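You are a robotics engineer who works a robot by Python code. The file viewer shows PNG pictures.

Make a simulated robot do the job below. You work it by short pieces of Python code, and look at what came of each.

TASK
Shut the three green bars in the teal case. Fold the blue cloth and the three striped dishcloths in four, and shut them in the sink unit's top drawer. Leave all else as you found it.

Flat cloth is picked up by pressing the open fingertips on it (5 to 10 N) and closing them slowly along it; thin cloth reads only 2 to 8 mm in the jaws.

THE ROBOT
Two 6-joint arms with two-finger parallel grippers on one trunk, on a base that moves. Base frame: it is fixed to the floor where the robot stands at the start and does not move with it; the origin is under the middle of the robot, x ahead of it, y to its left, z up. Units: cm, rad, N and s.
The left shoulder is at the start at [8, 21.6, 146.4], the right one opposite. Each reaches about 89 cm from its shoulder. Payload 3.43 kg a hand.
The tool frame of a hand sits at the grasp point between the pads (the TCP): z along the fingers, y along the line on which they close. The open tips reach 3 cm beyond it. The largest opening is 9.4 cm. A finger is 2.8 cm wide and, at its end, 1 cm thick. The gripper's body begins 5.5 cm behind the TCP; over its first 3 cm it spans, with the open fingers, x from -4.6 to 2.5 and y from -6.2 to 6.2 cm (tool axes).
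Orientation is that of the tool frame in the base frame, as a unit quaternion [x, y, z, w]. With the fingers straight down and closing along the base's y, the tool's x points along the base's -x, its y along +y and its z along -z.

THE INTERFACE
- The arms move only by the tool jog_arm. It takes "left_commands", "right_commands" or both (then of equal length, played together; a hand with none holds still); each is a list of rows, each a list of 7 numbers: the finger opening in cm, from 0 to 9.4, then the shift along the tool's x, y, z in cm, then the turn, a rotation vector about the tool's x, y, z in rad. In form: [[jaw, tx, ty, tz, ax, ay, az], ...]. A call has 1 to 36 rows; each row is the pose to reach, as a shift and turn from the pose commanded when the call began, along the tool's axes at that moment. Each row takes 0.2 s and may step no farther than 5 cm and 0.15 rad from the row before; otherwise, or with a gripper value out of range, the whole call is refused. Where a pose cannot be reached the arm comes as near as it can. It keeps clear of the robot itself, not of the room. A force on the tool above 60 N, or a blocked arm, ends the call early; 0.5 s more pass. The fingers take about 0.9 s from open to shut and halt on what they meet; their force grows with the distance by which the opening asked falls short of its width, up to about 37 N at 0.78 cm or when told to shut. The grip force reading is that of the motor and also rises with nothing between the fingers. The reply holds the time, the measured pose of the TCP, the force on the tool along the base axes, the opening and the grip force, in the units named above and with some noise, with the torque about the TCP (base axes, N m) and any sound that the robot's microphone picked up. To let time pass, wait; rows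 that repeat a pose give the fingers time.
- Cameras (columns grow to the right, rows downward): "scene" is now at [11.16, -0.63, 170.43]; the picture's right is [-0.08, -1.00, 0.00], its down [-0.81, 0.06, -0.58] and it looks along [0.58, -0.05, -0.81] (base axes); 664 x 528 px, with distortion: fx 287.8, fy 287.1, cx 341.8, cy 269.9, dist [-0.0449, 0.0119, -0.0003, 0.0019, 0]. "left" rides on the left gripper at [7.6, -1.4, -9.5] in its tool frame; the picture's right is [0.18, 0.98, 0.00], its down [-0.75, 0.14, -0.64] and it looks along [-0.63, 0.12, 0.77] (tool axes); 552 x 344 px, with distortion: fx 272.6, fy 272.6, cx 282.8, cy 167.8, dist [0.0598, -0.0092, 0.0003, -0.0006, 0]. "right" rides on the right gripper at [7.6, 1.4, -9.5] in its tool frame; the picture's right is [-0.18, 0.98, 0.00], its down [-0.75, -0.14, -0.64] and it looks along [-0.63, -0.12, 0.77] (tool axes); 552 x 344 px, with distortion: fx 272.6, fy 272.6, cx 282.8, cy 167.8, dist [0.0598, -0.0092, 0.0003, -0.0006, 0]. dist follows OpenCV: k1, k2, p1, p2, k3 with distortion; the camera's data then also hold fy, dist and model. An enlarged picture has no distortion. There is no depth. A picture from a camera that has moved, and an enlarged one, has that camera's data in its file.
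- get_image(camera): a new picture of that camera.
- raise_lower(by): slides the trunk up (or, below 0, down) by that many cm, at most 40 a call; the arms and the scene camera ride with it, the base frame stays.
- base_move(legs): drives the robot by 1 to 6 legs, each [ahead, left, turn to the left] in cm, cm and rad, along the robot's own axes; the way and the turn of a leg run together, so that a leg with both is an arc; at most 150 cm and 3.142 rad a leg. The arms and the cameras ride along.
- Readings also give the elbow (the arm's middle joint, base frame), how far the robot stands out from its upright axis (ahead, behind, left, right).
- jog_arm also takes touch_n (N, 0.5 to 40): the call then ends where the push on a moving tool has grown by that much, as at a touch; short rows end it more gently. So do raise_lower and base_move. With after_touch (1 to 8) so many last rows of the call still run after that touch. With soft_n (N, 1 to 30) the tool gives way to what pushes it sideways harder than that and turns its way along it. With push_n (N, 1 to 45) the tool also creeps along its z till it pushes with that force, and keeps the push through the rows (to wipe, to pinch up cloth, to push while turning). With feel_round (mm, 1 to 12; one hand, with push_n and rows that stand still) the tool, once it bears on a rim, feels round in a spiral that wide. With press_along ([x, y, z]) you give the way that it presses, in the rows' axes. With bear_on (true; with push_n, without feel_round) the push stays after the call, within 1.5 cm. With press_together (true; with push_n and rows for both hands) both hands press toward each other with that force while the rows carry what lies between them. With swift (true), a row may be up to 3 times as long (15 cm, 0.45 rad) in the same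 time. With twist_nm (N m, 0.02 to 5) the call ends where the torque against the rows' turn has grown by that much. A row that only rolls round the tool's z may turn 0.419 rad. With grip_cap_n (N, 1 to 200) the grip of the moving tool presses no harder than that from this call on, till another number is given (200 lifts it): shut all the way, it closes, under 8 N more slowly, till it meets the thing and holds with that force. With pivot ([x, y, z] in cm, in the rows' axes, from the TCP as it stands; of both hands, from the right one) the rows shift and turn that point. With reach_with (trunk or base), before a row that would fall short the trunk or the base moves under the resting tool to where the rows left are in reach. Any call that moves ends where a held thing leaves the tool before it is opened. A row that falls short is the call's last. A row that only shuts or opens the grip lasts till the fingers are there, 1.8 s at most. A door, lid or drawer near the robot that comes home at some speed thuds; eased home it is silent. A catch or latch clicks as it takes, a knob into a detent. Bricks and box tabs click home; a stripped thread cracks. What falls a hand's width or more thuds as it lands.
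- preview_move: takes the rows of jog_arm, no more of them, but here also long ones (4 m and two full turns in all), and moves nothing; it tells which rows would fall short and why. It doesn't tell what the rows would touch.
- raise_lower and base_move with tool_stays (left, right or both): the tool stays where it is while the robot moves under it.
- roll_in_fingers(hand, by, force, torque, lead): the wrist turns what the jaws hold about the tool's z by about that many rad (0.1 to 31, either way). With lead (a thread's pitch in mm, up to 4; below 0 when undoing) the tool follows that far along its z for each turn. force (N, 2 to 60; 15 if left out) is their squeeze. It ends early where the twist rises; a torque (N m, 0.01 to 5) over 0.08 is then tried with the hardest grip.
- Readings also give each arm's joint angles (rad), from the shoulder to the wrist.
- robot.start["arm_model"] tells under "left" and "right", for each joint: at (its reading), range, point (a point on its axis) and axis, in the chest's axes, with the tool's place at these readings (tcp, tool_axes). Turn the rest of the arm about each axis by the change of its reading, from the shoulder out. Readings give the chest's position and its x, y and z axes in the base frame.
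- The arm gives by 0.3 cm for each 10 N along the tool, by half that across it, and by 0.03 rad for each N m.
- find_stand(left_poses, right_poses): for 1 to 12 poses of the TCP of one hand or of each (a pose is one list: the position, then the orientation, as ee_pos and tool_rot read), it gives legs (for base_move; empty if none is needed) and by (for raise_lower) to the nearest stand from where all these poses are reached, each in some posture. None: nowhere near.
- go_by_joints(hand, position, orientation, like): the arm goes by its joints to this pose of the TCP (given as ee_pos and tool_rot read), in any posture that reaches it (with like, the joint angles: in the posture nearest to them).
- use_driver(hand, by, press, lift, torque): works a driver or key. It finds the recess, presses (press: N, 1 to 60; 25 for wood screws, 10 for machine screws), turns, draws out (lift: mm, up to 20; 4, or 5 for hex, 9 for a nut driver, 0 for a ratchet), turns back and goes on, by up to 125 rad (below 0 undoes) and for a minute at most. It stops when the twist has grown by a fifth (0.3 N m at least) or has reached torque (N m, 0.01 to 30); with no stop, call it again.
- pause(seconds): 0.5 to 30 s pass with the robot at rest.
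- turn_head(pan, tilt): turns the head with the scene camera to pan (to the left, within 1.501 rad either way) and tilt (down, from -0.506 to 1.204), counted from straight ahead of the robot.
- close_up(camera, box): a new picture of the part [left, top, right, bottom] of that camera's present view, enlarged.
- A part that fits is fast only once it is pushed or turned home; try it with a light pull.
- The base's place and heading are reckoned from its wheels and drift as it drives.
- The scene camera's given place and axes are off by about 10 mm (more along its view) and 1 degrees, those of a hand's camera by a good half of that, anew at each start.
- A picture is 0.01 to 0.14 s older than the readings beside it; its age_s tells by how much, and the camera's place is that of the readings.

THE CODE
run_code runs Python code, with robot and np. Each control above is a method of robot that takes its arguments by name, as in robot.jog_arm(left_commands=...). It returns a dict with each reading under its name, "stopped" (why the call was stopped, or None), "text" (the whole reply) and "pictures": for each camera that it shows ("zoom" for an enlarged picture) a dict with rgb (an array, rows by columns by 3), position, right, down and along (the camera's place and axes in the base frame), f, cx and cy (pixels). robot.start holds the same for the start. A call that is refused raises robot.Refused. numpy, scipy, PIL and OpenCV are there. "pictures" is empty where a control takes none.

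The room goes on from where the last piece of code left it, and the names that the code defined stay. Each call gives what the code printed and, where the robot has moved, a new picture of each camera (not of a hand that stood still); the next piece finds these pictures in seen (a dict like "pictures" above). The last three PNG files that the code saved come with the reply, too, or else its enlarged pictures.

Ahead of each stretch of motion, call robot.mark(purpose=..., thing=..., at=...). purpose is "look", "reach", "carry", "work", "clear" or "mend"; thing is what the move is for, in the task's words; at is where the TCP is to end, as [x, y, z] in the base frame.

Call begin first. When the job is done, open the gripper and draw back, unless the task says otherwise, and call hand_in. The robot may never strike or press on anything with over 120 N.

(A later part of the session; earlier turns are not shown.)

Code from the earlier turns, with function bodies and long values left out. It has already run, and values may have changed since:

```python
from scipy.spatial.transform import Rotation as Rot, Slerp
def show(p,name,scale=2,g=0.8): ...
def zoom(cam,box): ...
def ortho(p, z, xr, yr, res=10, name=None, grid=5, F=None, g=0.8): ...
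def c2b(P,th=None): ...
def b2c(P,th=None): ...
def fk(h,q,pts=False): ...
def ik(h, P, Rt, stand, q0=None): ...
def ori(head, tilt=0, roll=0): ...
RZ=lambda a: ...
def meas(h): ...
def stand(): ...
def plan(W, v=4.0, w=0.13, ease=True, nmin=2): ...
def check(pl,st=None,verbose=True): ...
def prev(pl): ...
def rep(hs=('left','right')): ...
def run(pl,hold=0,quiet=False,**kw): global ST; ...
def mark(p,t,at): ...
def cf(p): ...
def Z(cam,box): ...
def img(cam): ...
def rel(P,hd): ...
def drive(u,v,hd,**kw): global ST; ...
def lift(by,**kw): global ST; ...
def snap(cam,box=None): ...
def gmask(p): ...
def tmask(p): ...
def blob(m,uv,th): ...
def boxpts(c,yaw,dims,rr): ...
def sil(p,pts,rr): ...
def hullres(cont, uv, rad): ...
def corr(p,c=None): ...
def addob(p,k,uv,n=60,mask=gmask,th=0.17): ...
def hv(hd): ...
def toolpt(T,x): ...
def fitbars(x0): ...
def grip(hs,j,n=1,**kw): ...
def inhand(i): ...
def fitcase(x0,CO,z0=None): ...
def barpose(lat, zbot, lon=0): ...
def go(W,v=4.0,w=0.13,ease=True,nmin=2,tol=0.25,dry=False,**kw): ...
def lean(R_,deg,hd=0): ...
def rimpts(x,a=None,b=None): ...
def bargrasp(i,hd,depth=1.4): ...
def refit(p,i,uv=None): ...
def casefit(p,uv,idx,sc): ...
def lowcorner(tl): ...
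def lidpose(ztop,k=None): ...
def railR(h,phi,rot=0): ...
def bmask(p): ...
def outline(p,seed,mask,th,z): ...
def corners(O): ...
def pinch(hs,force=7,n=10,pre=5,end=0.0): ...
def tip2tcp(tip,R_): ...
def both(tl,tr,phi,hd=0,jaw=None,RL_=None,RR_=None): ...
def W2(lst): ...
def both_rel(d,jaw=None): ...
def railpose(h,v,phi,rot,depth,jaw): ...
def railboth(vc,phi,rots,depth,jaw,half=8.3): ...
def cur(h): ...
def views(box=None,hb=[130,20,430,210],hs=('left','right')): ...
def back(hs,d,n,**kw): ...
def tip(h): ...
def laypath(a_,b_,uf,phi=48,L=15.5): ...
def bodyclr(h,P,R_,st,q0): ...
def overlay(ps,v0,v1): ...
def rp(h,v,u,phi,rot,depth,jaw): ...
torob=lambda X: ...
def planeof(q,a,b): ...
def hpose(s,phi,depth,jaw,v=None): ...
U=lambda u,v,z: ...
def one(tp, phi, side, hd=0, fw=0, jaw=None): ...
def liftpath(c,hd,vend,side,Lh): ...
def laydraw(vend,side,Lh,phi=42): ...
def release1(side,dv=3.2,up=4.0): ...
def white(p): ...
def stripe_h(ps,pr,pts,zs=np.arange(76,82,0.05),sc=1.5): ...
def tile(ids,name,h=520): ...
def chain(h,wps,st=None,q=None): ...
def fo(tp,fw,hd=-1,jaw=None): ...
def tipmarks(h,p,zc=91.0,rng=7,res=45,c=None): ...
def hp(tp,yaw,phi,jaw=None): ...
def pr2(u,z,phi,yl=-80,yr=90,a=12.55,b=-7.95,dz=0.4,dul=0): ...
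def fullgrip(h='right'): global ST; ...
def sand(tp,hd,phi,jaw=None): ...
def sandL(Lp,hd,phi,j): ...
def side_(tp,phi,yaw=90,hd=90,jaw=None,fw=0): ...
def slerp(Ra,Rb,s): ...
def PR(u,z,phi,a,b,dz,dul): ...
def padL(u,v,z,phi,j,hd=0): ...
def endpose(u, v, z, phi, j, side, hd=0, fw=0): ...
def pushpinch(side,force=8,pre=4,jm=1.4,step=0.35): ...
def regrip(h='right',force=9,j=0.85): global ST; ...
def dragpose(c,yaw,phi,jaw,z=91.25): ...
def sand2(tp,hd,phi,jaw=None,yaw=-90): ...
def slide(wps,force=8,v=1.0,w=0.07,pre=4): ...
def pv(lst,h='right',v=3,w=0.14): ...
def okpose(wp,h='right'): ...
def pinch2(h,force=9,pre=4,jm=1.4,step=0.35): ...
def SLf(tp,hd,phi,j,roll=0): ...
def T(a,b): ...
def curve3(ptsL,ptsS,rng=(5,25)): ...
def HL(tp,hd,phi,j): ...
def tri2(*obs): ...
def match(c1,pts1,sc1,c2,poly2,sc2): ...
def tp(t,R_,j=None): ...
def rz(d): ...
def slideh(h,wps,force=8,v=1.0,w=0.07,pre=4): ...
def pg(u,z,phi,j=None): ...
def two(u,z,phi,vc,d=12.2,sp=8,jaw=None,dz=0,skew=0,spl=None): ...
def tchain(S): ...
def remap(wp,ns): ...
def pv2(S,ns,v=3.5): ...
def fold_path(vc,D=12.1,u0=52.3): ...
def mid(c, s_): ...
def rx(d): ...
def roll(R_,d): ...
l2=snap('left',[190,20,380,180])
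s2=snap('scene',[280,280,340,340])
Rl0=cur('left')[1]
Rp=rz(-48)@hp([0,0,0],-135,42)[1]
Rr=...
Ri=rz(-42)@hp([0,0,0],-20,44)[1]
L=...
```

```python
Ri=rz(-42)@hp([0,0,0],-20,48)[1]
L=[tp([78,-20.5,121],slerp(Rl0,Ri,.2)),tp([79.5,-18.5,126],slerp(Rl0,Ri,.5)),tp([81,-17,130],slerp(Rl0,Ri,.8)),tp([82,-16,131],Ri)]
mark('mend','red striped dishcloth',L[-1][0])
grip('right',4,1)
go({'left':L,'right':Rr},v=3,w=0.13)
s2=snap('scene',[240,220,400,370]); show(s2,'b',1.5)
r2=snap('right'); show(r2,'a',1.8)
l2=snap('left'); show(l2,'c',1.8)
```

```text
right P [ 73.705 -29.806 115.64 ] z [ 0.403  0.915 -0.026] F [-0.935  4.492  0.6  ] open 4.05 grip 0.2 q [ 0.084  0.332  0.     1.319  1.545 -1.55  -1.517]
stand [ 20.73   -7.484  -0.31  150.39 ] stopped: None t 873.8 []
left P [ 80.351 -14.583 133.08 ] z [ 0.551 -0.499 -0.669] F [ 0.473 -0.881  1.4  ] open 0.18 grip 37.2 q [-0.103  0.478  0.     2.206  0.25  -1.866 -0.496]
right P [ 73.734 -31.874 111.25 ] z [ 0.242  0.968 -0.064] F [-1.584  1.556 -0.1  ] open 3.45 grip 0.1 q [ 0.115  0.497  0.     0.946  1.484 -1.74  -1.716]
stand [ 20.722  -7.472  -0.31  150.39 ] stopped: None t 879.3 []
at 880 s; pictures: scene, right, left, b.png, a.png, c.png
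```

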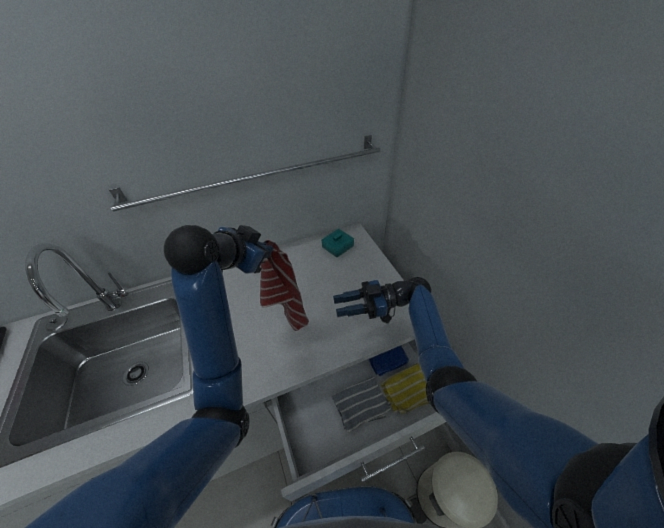

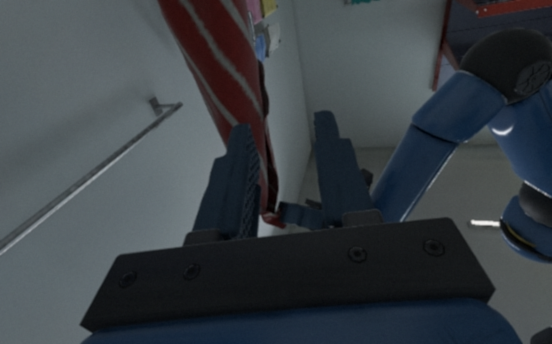

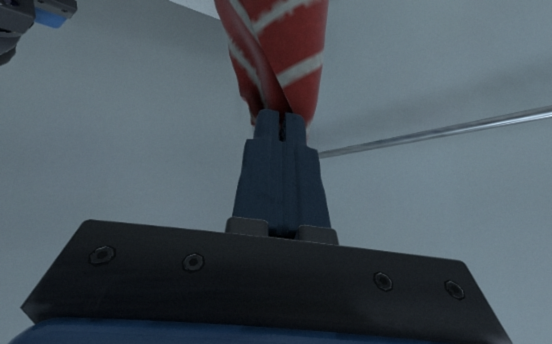

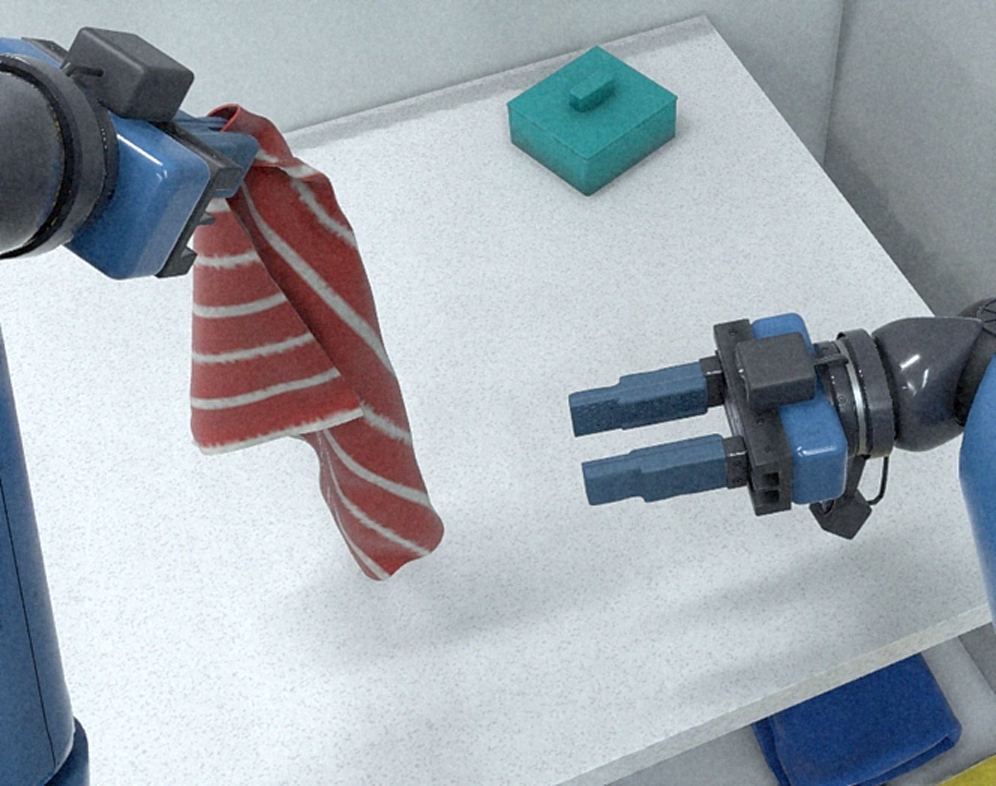

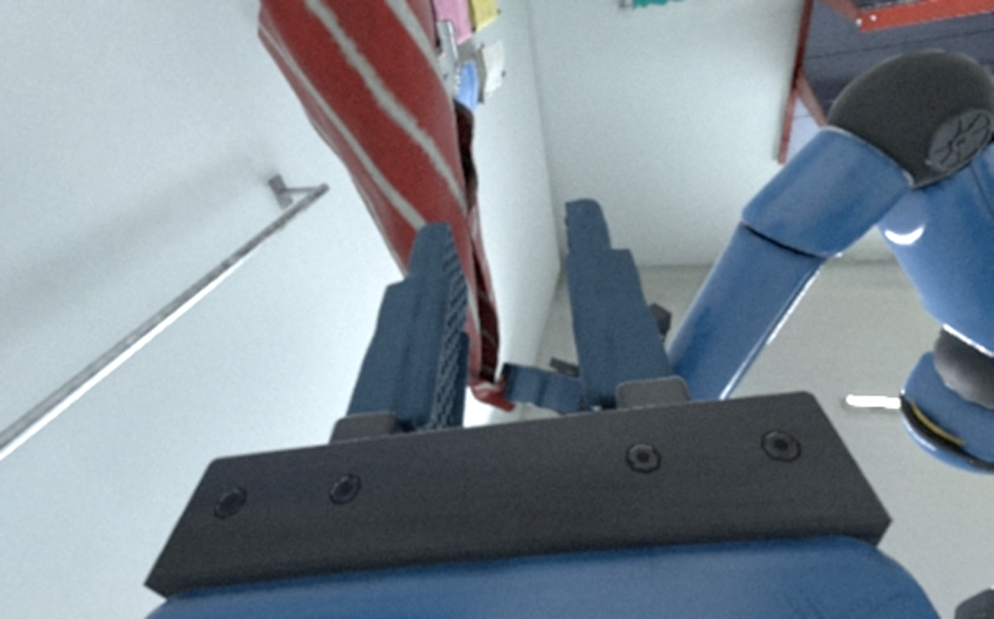

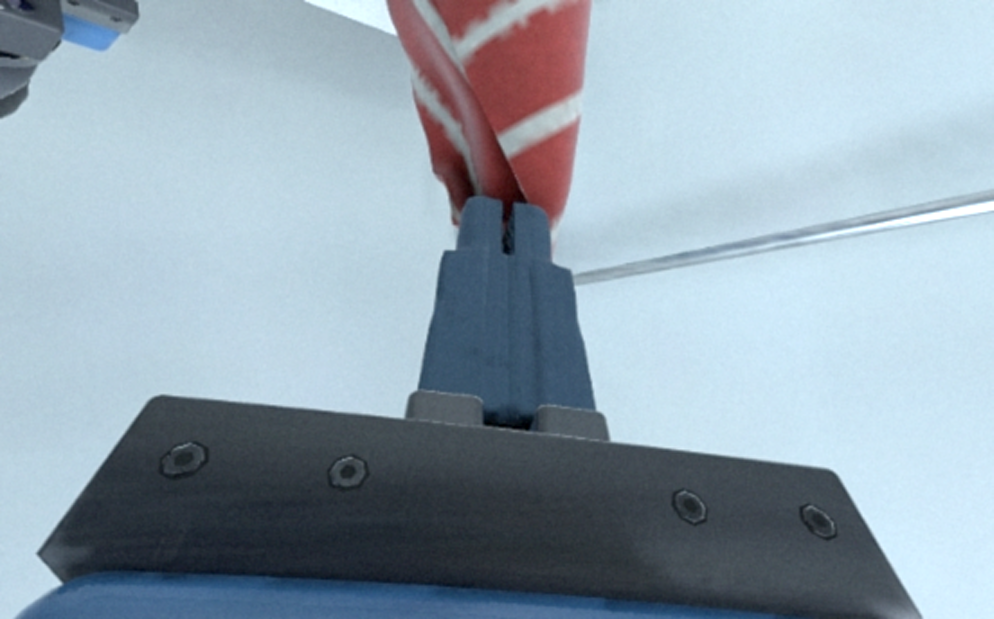

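```python
s3=snap('scene',[258,272,318,332]); show(s3,'b',1.4)
r3=snap('right',[205,35,315,155]); show(r3,'a',2.0,0.65)
```

```text
at 883 s; pictures: b.png, a.png
```

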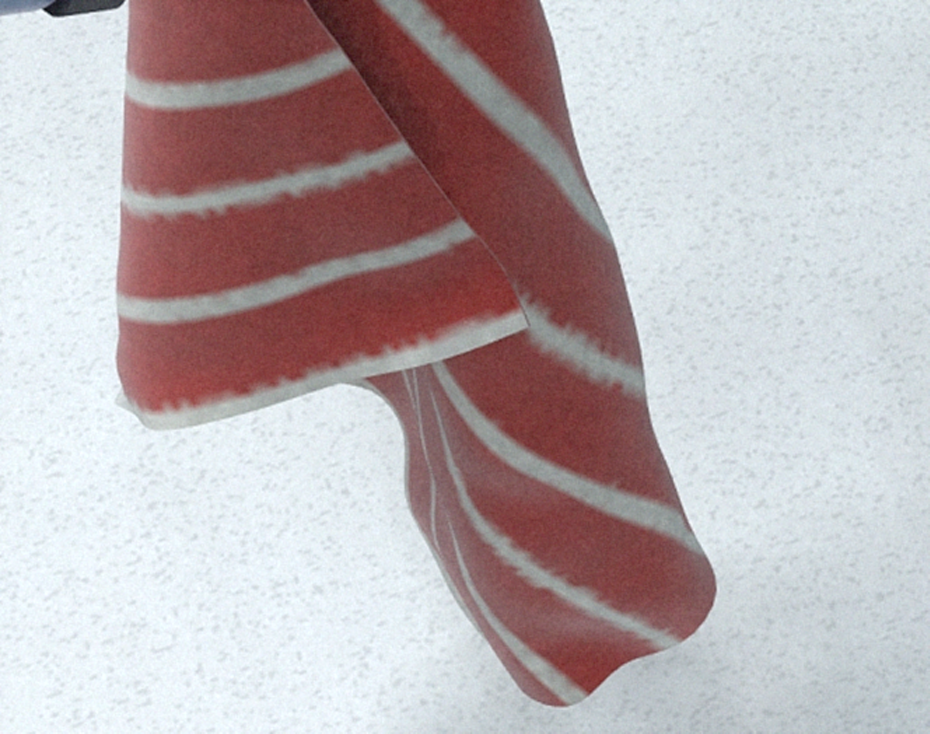

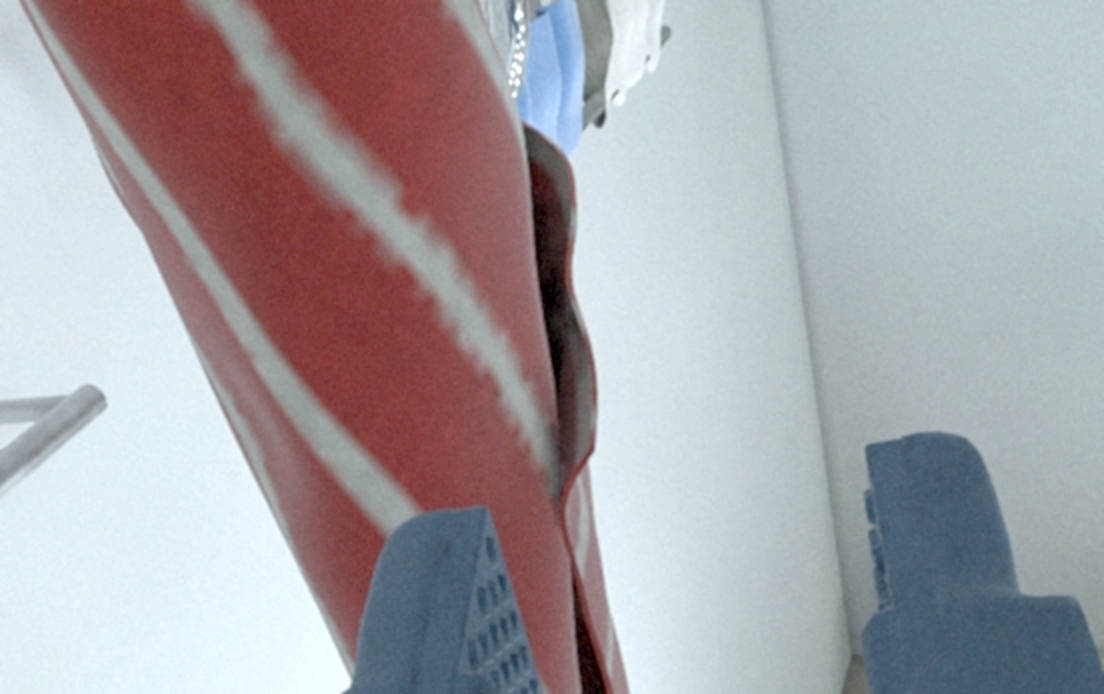

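```python
L=[tp([82,-16,131.3],rz(-42)@hp([0,0,0],y_,ph)[1]) for y_,ph in ((-60,46),(-100,44))]+[tp([82,-16,131.3],rz(-48)@hp([0,0,0],-135,42)[1])]
pl=go({'left':L},v=3,w=0.13,dry=True)
go({'left':L},v=3,w=0.13)
s2=snap('scene',[240,220,400,370]); show(s2,'b',1.5)
r2=snap('right'); show(r2,'a',1.8)
l2=snap('left'); show(l2,'c',1.8)
```

```text
left n 19 err 0.00 row 17 wrist min -1.99 max -1.87 elbow 2.13..2.21 q end [-0.078  0.562  0.     2.132  0.325 -1.993 -2.564]
left rows 19 ik err 0.00 max dq 0.12 q end [-0.078  0.562  0.     2.132  0.325 -1.993 -2.564] elbow [ 55.675   2.141 121.727] arm low over counter 136.0 cam low 134.2
every row is in reach
left P [ 80.641 -14.536 133.56 ] z [ 0.45  -0.498 -0.741] F [ 0.49  -2.098  2.6  ] open 0.18 grip 36.6 q [-0.079  0.562  0.     2.135  0.325 -1.993 -2.564]
stand [ 20.727  -7.503  -0.31  150.39 ] stopped: None t 886.8 []
at 888 s; pictures: scene, left, b.png, a.png, c.png
```

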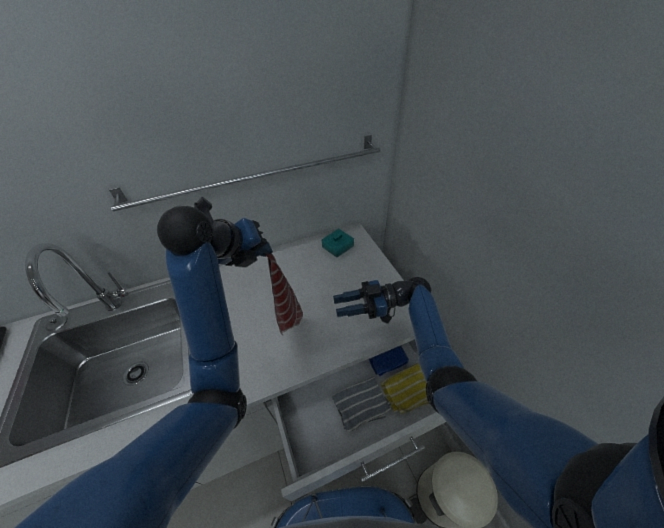

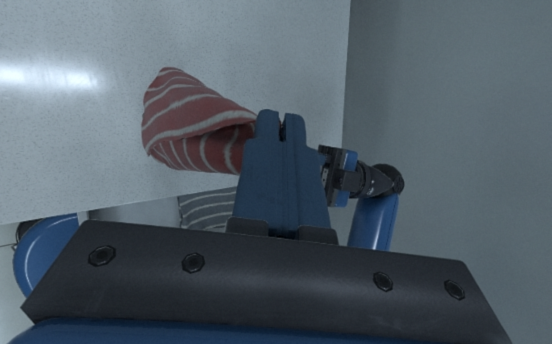

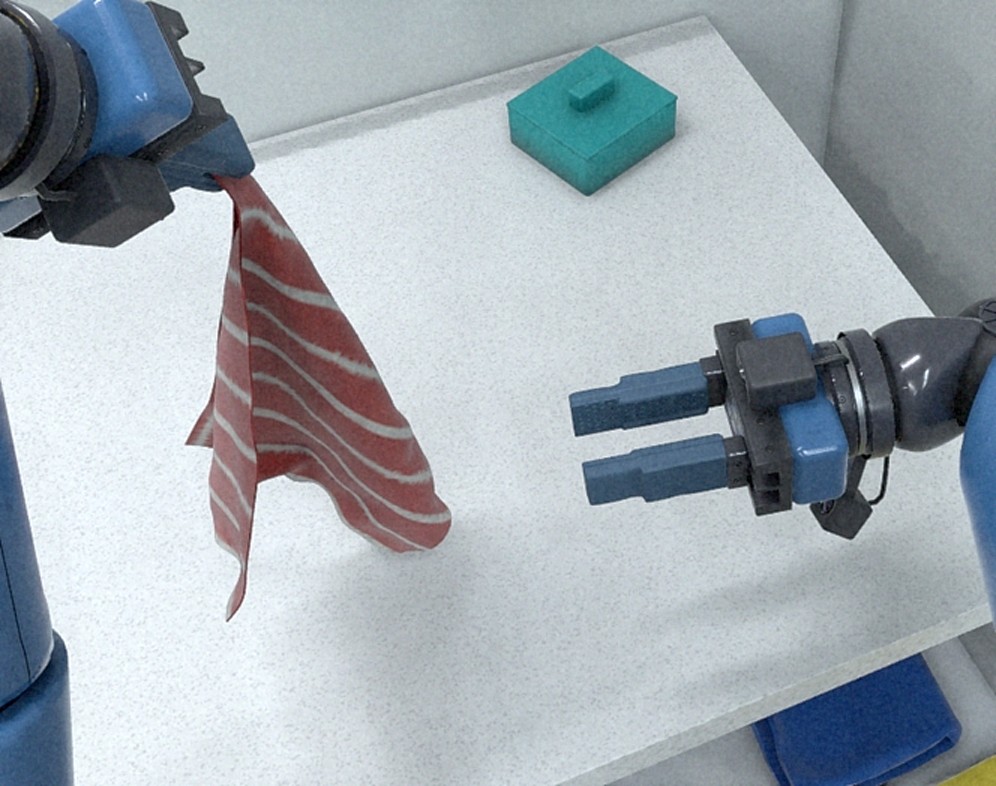

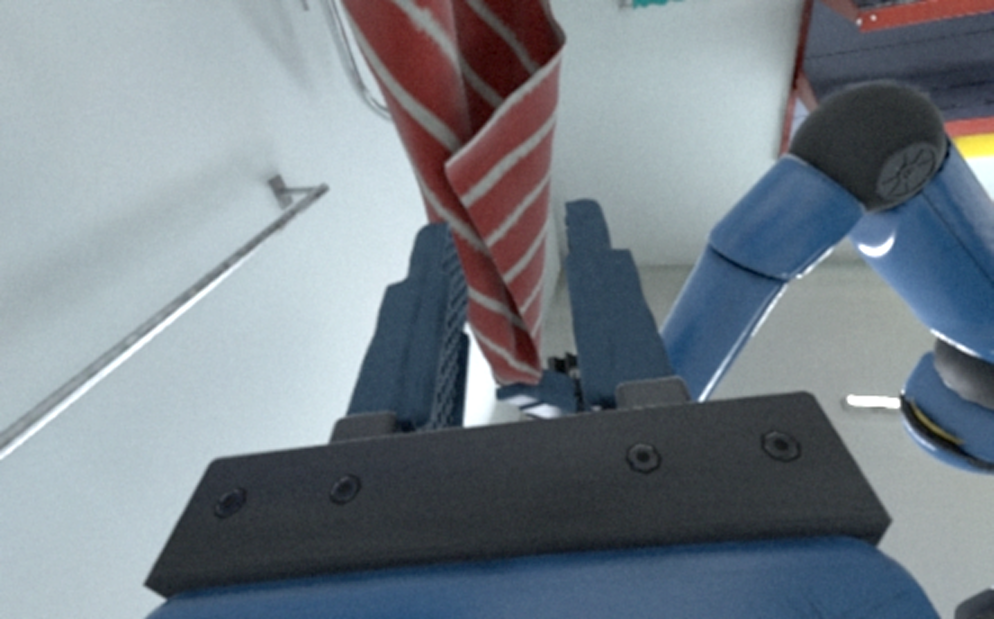

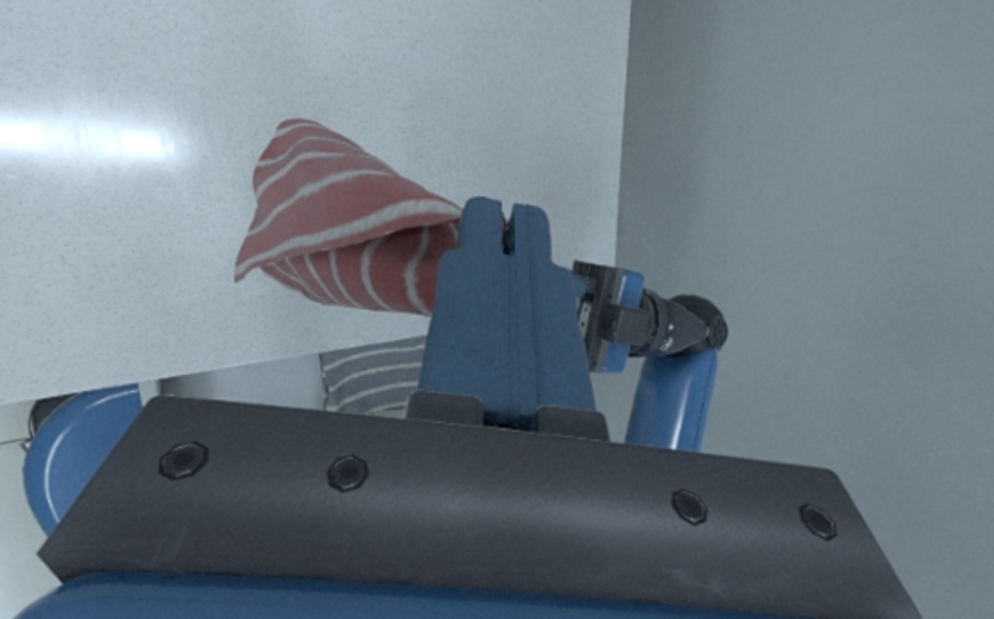

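```python
ST=robot.pause(seconds=2.5)
s2=snap('scene',[240,240,360,360]); show(s2,'b',1.5)
r2=snap('right'); show(r2,'a',1.8)
l2=snap('left'); show(l2,'c',1.8)
```

```text
at 893 s; pictures: scene, b.png, a.png, c.png
```

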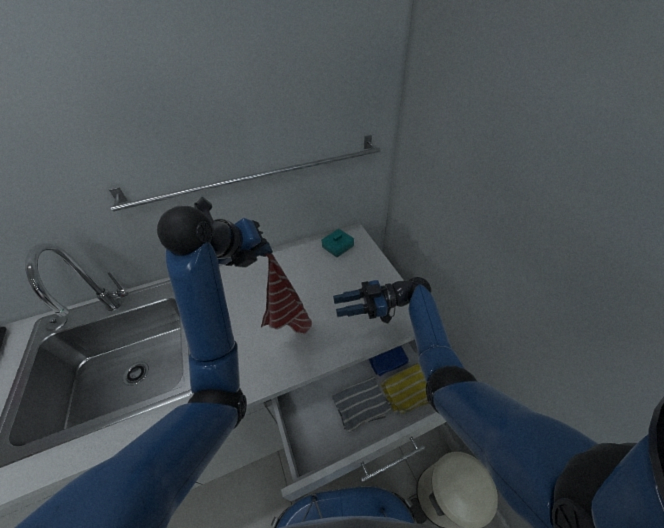

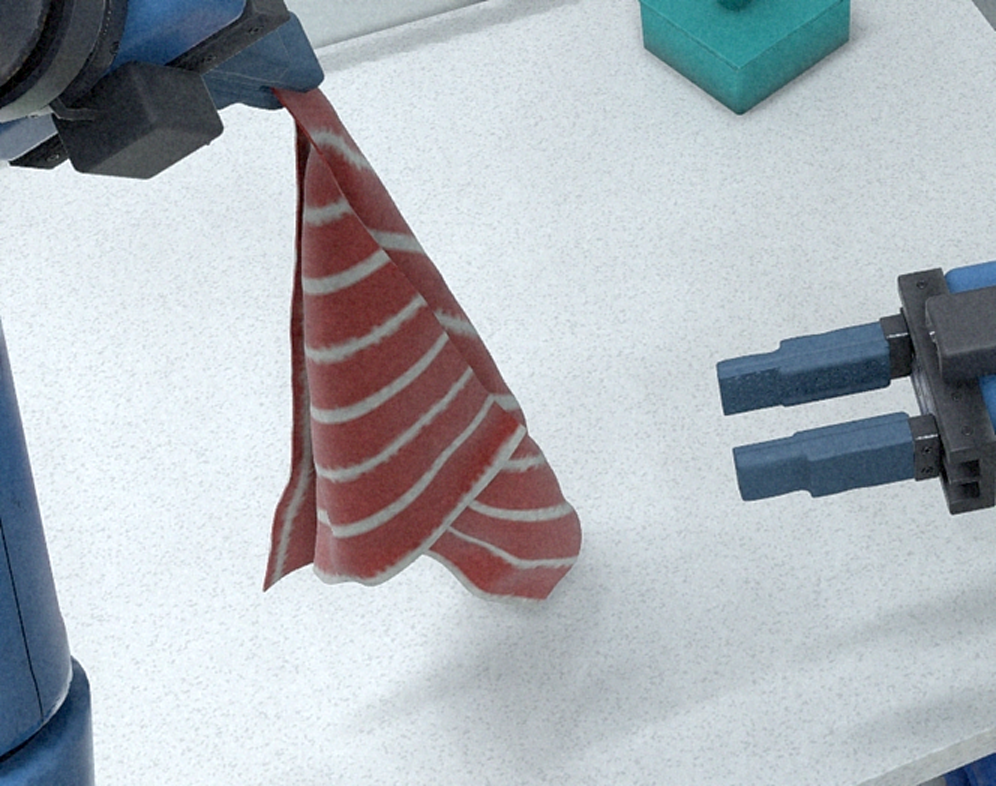

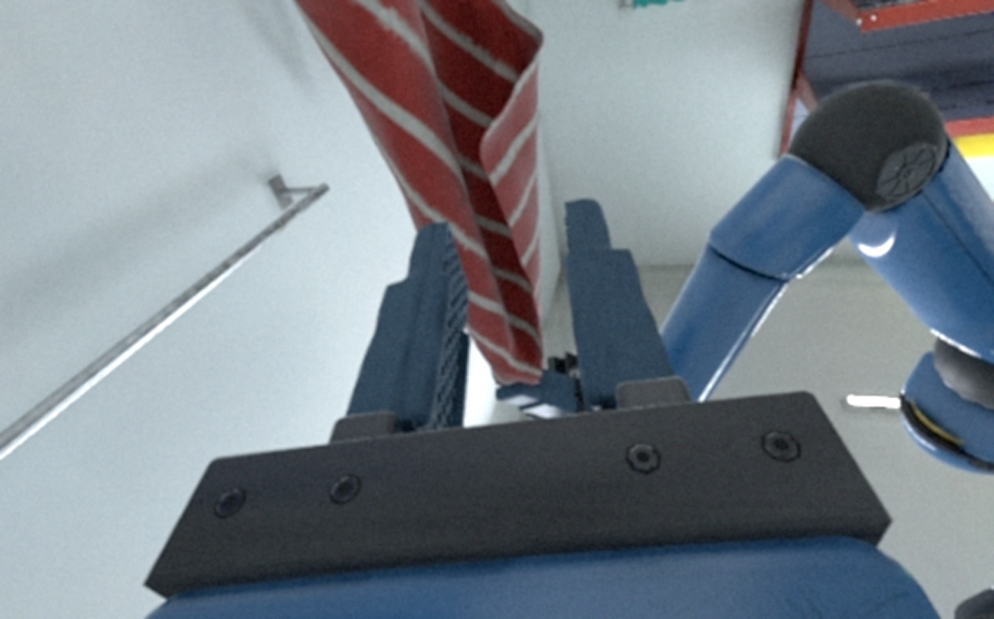

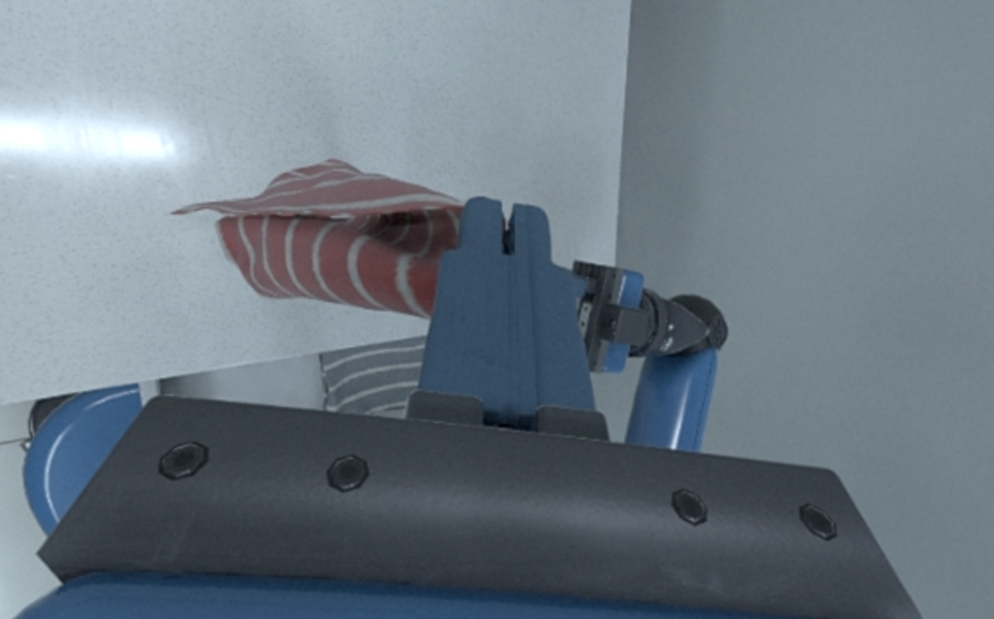

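```python
s3=snap('scene',[258,280,318,340]); show(s3,'b',1.4)
r3=snap('right',[215,0,325,130]); show(r3,'a',2.0,0.65)
```

```text
at 893 s; pictures: b.png, a.png
```

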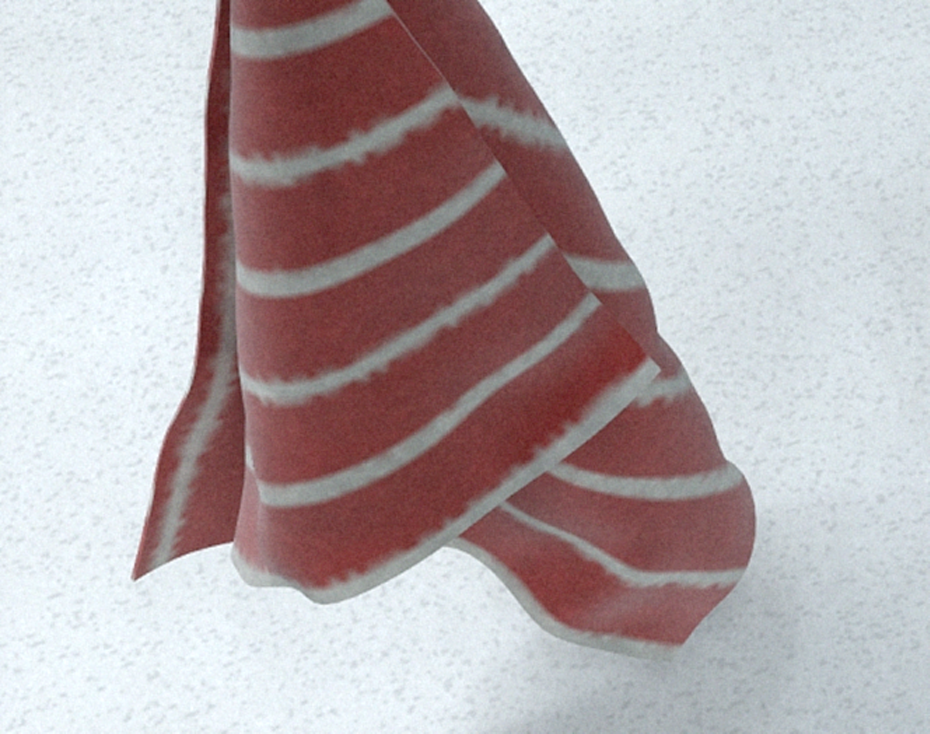

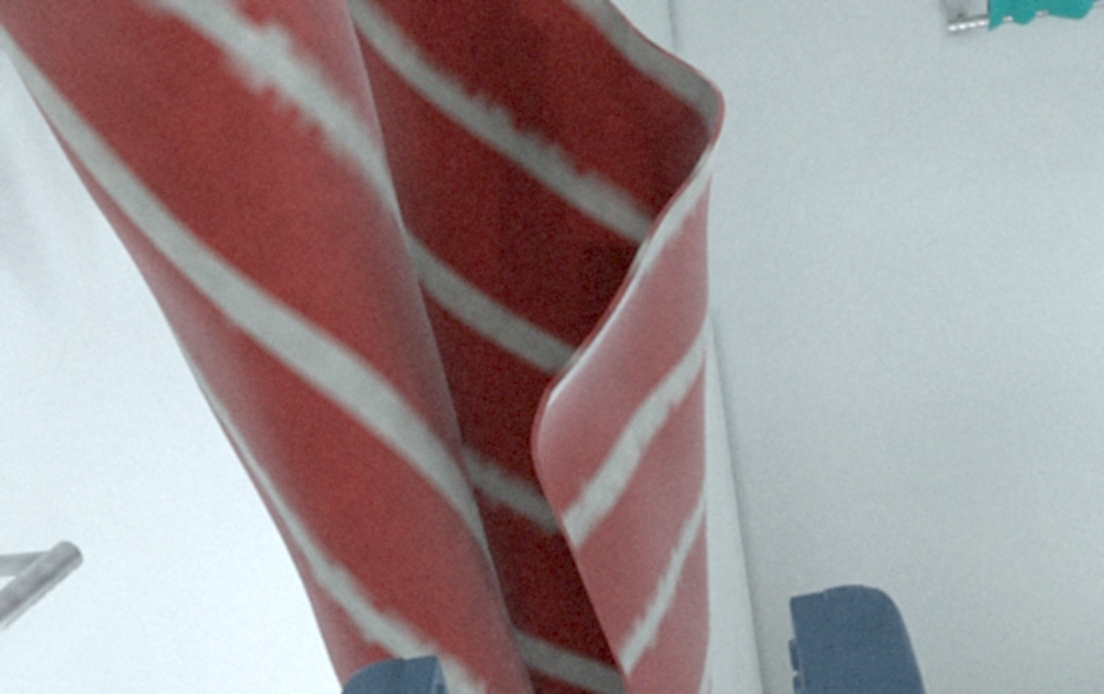

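```python
cs=corr(s3); cr=corr(r3)
poly=[(720,100),(712,145),(660,220),(620,295),(575,355),(545,390),(533,430),(538,480),(560,525),(590,600),(625,690)]
match(cs,[(661,370),(610,415),(550,468),(490,515),(430,558),(370,590)],1.4,cr,poly,2.0)
print('short'); match(cs,[(630,332),(600,298),(555,240),(502,168)],1.4,cr,poly,2.0)
print(tri2((cs,600/1.4,298/1.4),(cr,570/2,540/2)),tri2((cs,555/1.4,240/1.4),(cr,622/2,675/2)))
print(tip('left'),tip('right'))
```

```text
(661, 370) [([77.5, -20.7, 109.7], [555.0, 378.0], 0.01)]
(610, 415) [([77.1, -19.3, 109.3], [602.0, 319.0], 0.01)]
(550, 468) [([76.7, -17.6, 108.7], [646.0, 247.0], 0.01)]
(490, 515) [([76.4, -16.1, 108.3], [681.0, 190.0], 0.02)]
(430, 558) [([76.1, -14.5, 107.9], [713.0, 141.0], 0.01)]
(370, 590) [([76.2, -13.1, 107.5], [720.0, 100.0], 0.04)]
short
(630, 332) [([78.2, -20.3, 110.6], [533.0, 431.0], 0.03)]
(600, 298) [([78.4, -19.8, 111.9], [546.0, 496.0], 0.0)]
(555, 240) [([78.2, -19.0, 114.7], [601.0, 627.0], 0.01)]
(502, 168) []
(array([ 78.071, -19.766, 112.569]), 0.13749740420840884) (array([ 77.844, -19.039, 115.465]), 0.18803049325272814)
[ 82.  -16.  131.3] [ 74.5 -29.  111. ]
at 893 s; pictures: none, as the robot has not moved
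```

```python
for hd_,ph in ((85,78),(82,80),(80,80)):
    Rr=[HL([76.9,-23,111.3],hd_-1,ph+1,3.0),HL([77.2,-20.7,110.8],hd_,ph,3.0),HL([76.9,-17.8,110.1],hd_,ph,3.0)]
    pl=go({'right':Rr},v=2,dry=True)
```

```text
right n 7 err 0.00 row 6 wrist min -1.75 max -1.65 elbow 0.85..0.93 q end [-0.119  0.58   0.     0.881  1.351 -1.648 -1.7  ]
right rows 7 ik err 0.00 max dq 0.05 q end [-0.119  0.58   0.     0.881  1.351 -1.648 -1.7  ] elbow [ 44.313 -34.806 122.134] arm low over counter 113.1 cam low 104.6
every row is in reach
right n 7 err 0.00 row 0 wrist min -1.74 max -1.61 elbow 0.90..0.94 q end [-0.114  0.538  0.     0.928  1.391 -1.607 -1.684]
right rows 7 ik err 0.00 max dq 0.05 q end [-0.114  0.538  0.     0.928  1.391 -1.607 -1.684] elbow [ 43.09  -34.674 121.181] arm low over counter 113.0 cam low 104.5
every row is in reach
right n 7 err 0.00 row 0 wrist min -1.73 max -1.58 elbow 0.94..0.98 q end [-0.114  0.505  0.     0.982  1.395 -1.577 -1.656]
right rows 7 ik err 0.00 max dq 0.05 q end [-0.114  0.505  0.     0.982  1.395 -1.577 -1.656] elbow [ 42.153 -34.502 120.495] arm low over counter 113.0 cam low 104.5
every row is in reach
at 893 s; pictures: scene
```

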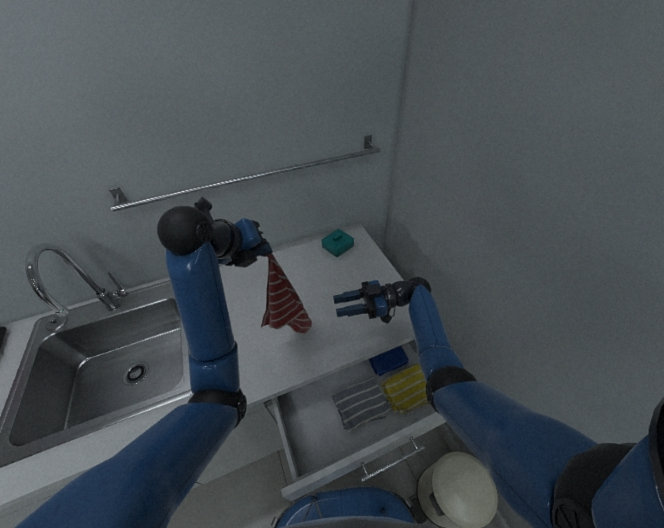

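```python
Rr=[HL([77.0,-24,111.5],87,79,3.0),HL([77.3,-20.9,110.85],91,76,3.0),HL([76.9,-17.8,110.1],91,76,3.0)]
mark('mend','red striped dishcloth',Rr[-1][0])
go({'right':Rr},v=1.8)
s3=snap('scene',[258,280,328,350]); show(s3,'b',1.4)
r3=snap('right',[180,20,380,220]); show(r3,'a',1.8,0.65)
```

```text
right P [ 76.861 -20.697 110.91 ] z [-0.019  0.97  -0.244] F [-0.731  0.516 -0.6  ] open 3.15 grip 0.0 q [-0.129  0.677  0.     0.738  1.293 -1.724 -1.778]
stand [ 20.712  -7.471  -0.31  150.39 ] stopped: None t 894.8 []
at 895 s; pictures: scene, right, b.png, a.png
```

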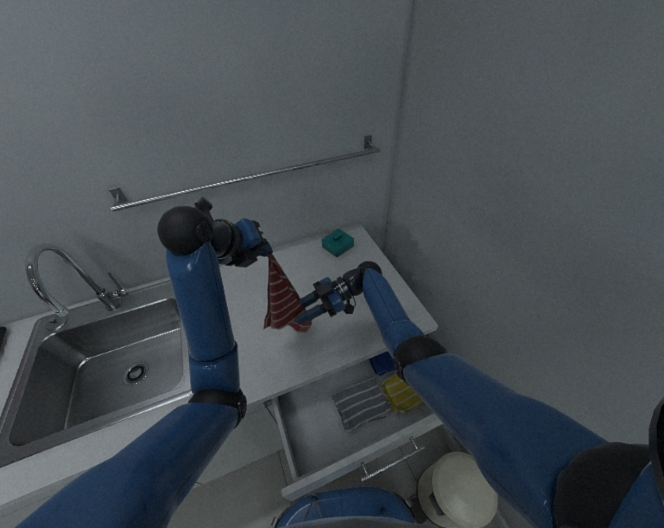

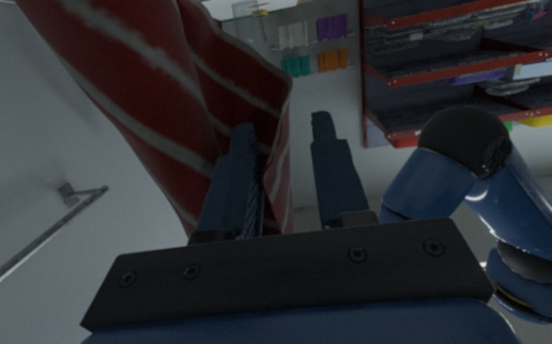

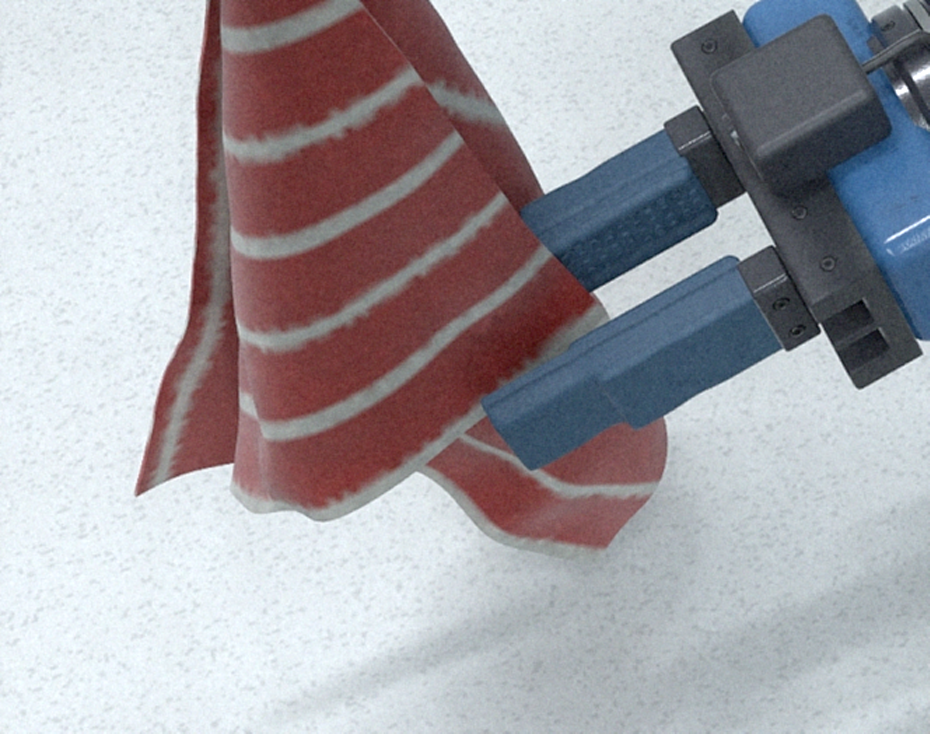

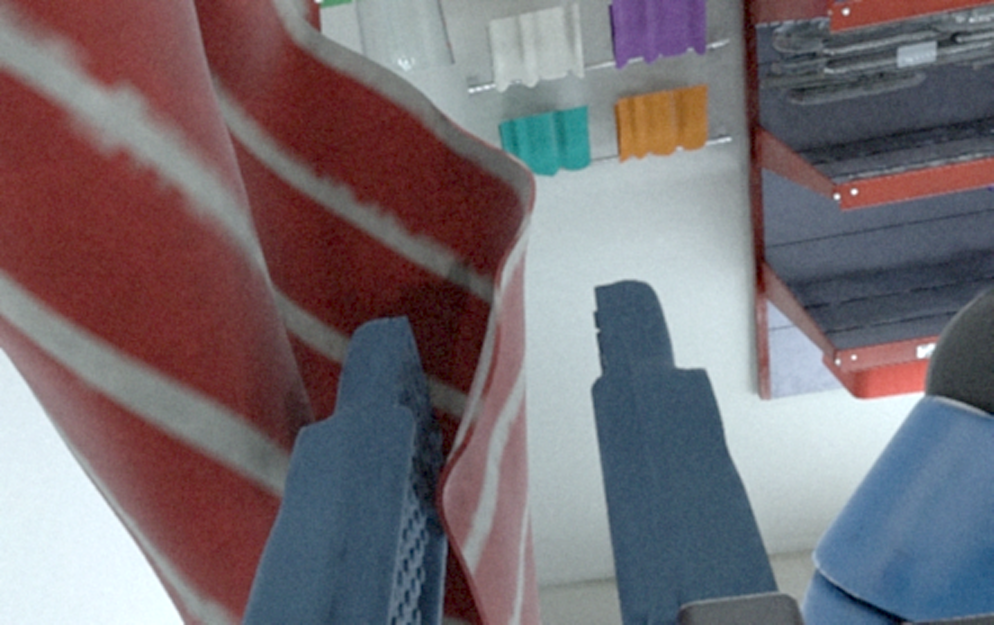

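```python
grip('right',0,1)
Rl0=cur('left')[1]; Rr0=cur('right')[1]
eL=hp([71,-12.7,123.5],-93,46); eR=hp([71,-33.2,123.3],92,46)
L=[tp([80.5,-14.5,130],slerp(Rl0,eL[1],.25)),tp([76.5,-13.3,127],slerp(Rl0,eL[1],.62)),eL]
Rr=[tp([76,-23.5,114],slerp(Rr0,eR[1],.25)),tp([74,-29.5,119.3],slerp(Rr0,eR[1],.62)),eR]
pl=go({'left':L,'right':Rr},v=3,w=0.11,dry=True)
print(np.round([np.linalg.norm(a+3*ra[:,2]-b-3*rb[:,2]) for a,ra,b,rb in zip(pl['left']['P'],pl['left']['R'],pl['right']['P'],pl['right']['R'])],1))
def pg(u,z,phi,j=None): return (hp([u,-12.3,z+0.1],-92,phi,j),hp([u,-33.7,z-0.1],91,phi,j))
st=stand()
for u,z,ph in ((90.8,103.9,42),(75,92.5,35)):
    a,b=pg(u,z,ph)
    print(ik('left',a[0],a[1],st,np.array([-.5,.5,0,1.2,-.4,-1.1,-.8]))[:2],ik('right',b[0],b[1],st,np.array([-.2,.5,0,1.2,0,-1.1,-1.6]))[:2])
r3=snap('right',[180,20,380,220]); show(r3,'a',1.8,0.65)
```

```text
right P [ 76.848 -20.716 110.89 ] z [-0.019  0.97  -0.244] F [-0.473  0.881  0.1  ] open 0.6 grip 36.4 q [-0.129  0.675  0.     0.742  1.293 -1.724 -1.777]
stand [ 20.74   -7.485  -0.31  150.39 ] stopped: None t 896.6 []
left n 17 err 0.00 row 13 wrist min -1.99 max -1.84 elbow 2.14..2.40 q end [-0.573  0.168  0.     2.393 -0.629 -1.907 -1.158]
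right n 17 err 0.00 row 16 wrist min -1.83 max -1.72 elbow 0.79..2.32 q end [-0.225  0.211  0.     2.32   0.062 -1.729 -1.655]
left rows 17 ik err 0.00 max dq 0.11 q end [-0.573  0.168  0.     2.393 -0.629 -1.907 -1.158] elbow [ 41.061   3.139 115.293] arm low over counter 136.7 cam low 132.5
right rows 17 ik err 0.00 max dq 0.18 q end [-0.225  0.211  0.     2.32   0.062 -1.729 -1.655] elbow [ 32.935 -31.404 115.744] arm low over counter 116.5 cam low 106.3
every row is in reach
[21.6 20.8 20.  19.3 18.8 18.3 18.  17.9 17.9 18.1 18.3 18.6 19.  19.5 20.  20.4 20.5]
(array([-0.209,  0.31 ,  0.   ,  1.516, -0.366, -1.187, -1.062]), 7.93464097244636e-12) (array([-0.249,  0.528,  0.   ,  1.169,  0.05 , -0.965, -1.662]), 2.3205652679765195e-11)
(array([-0.401, -0.013,  0.   ,  1.628, -0.42 , -1.162, -0.816]), 3.4928884062493003e-13) (array([-0.228,  0.122,  0.   ,  1.463,  0.056, -0.977, -1.687]), 5.200423068084486e-11)
at 897 s; pictures: scene, right, a.png
```

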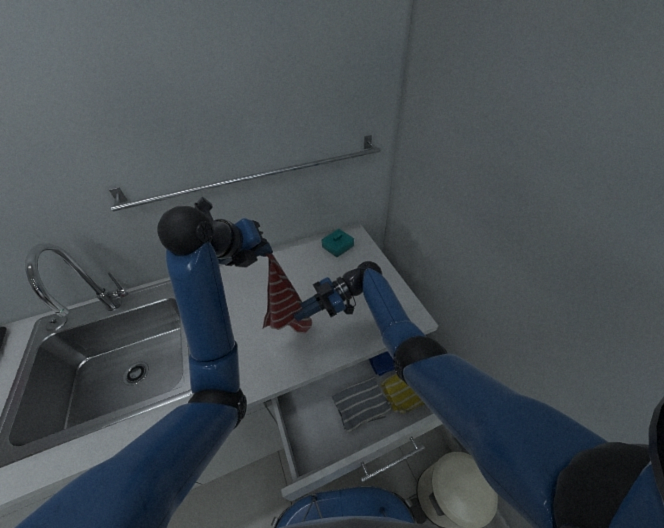

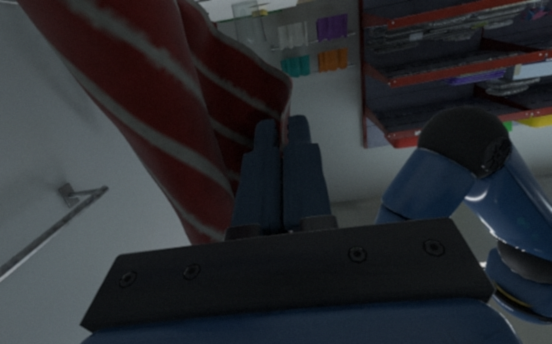

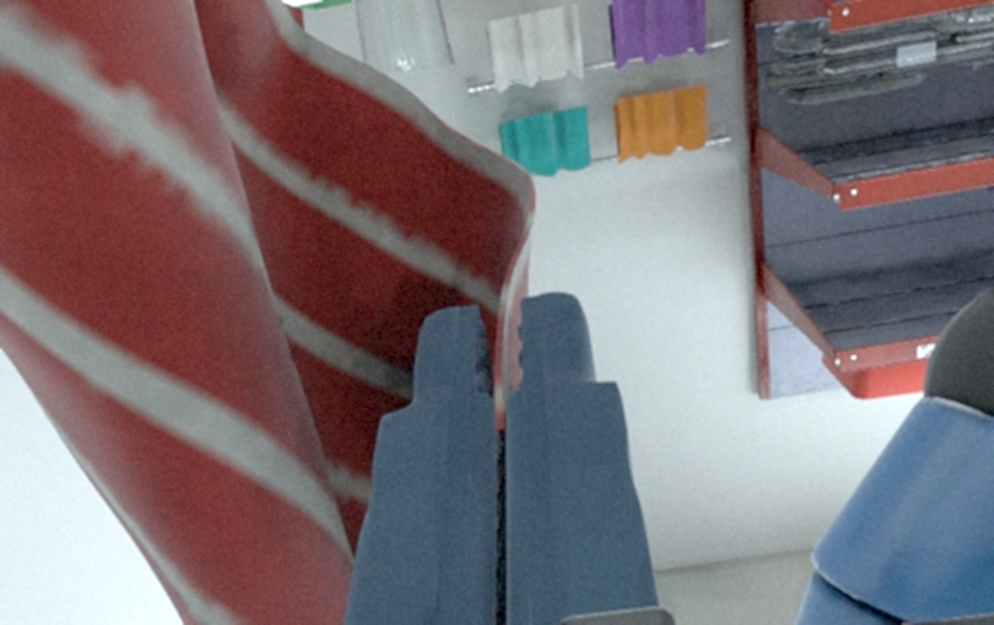

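```python
mark('mend','red striped dishcloth',eR[0])
go({'left':L,'right':Rr},v=3,w=0.11)
r1=snap('right'); show(r1,'a',1.8)
l1=snap('left'); show(l1,'c',1.8)
s2=snap('scene',[230,250,410,400]); show(s2,'b',1.3)
```

```text
left P [ 68.808 -12.665 125.65 ] z [ 0.718 -0.001 -0.696] F [ 1.734 -0.567  0.6  ] open 0.18 grip 37.0 q [-0.571  0.169  0.     2.396 -0.628 -1.911 -1.159]
right P [ 68.705 -33.284 125.4  ] z [ 0.72   0.003 -0.694] F [-1.606  5.403  0.9  ] open 0.6 grip 37.8 q [-0.22   0.208  0.     2.325  0.066 -1.728 -1.656]
stand [ 20.692  -7.468  -0.31  150.39 ] stopped: None t 900.9 []
at 902 s; pictures: scene, right, left, a.png, c.png, b.png
```

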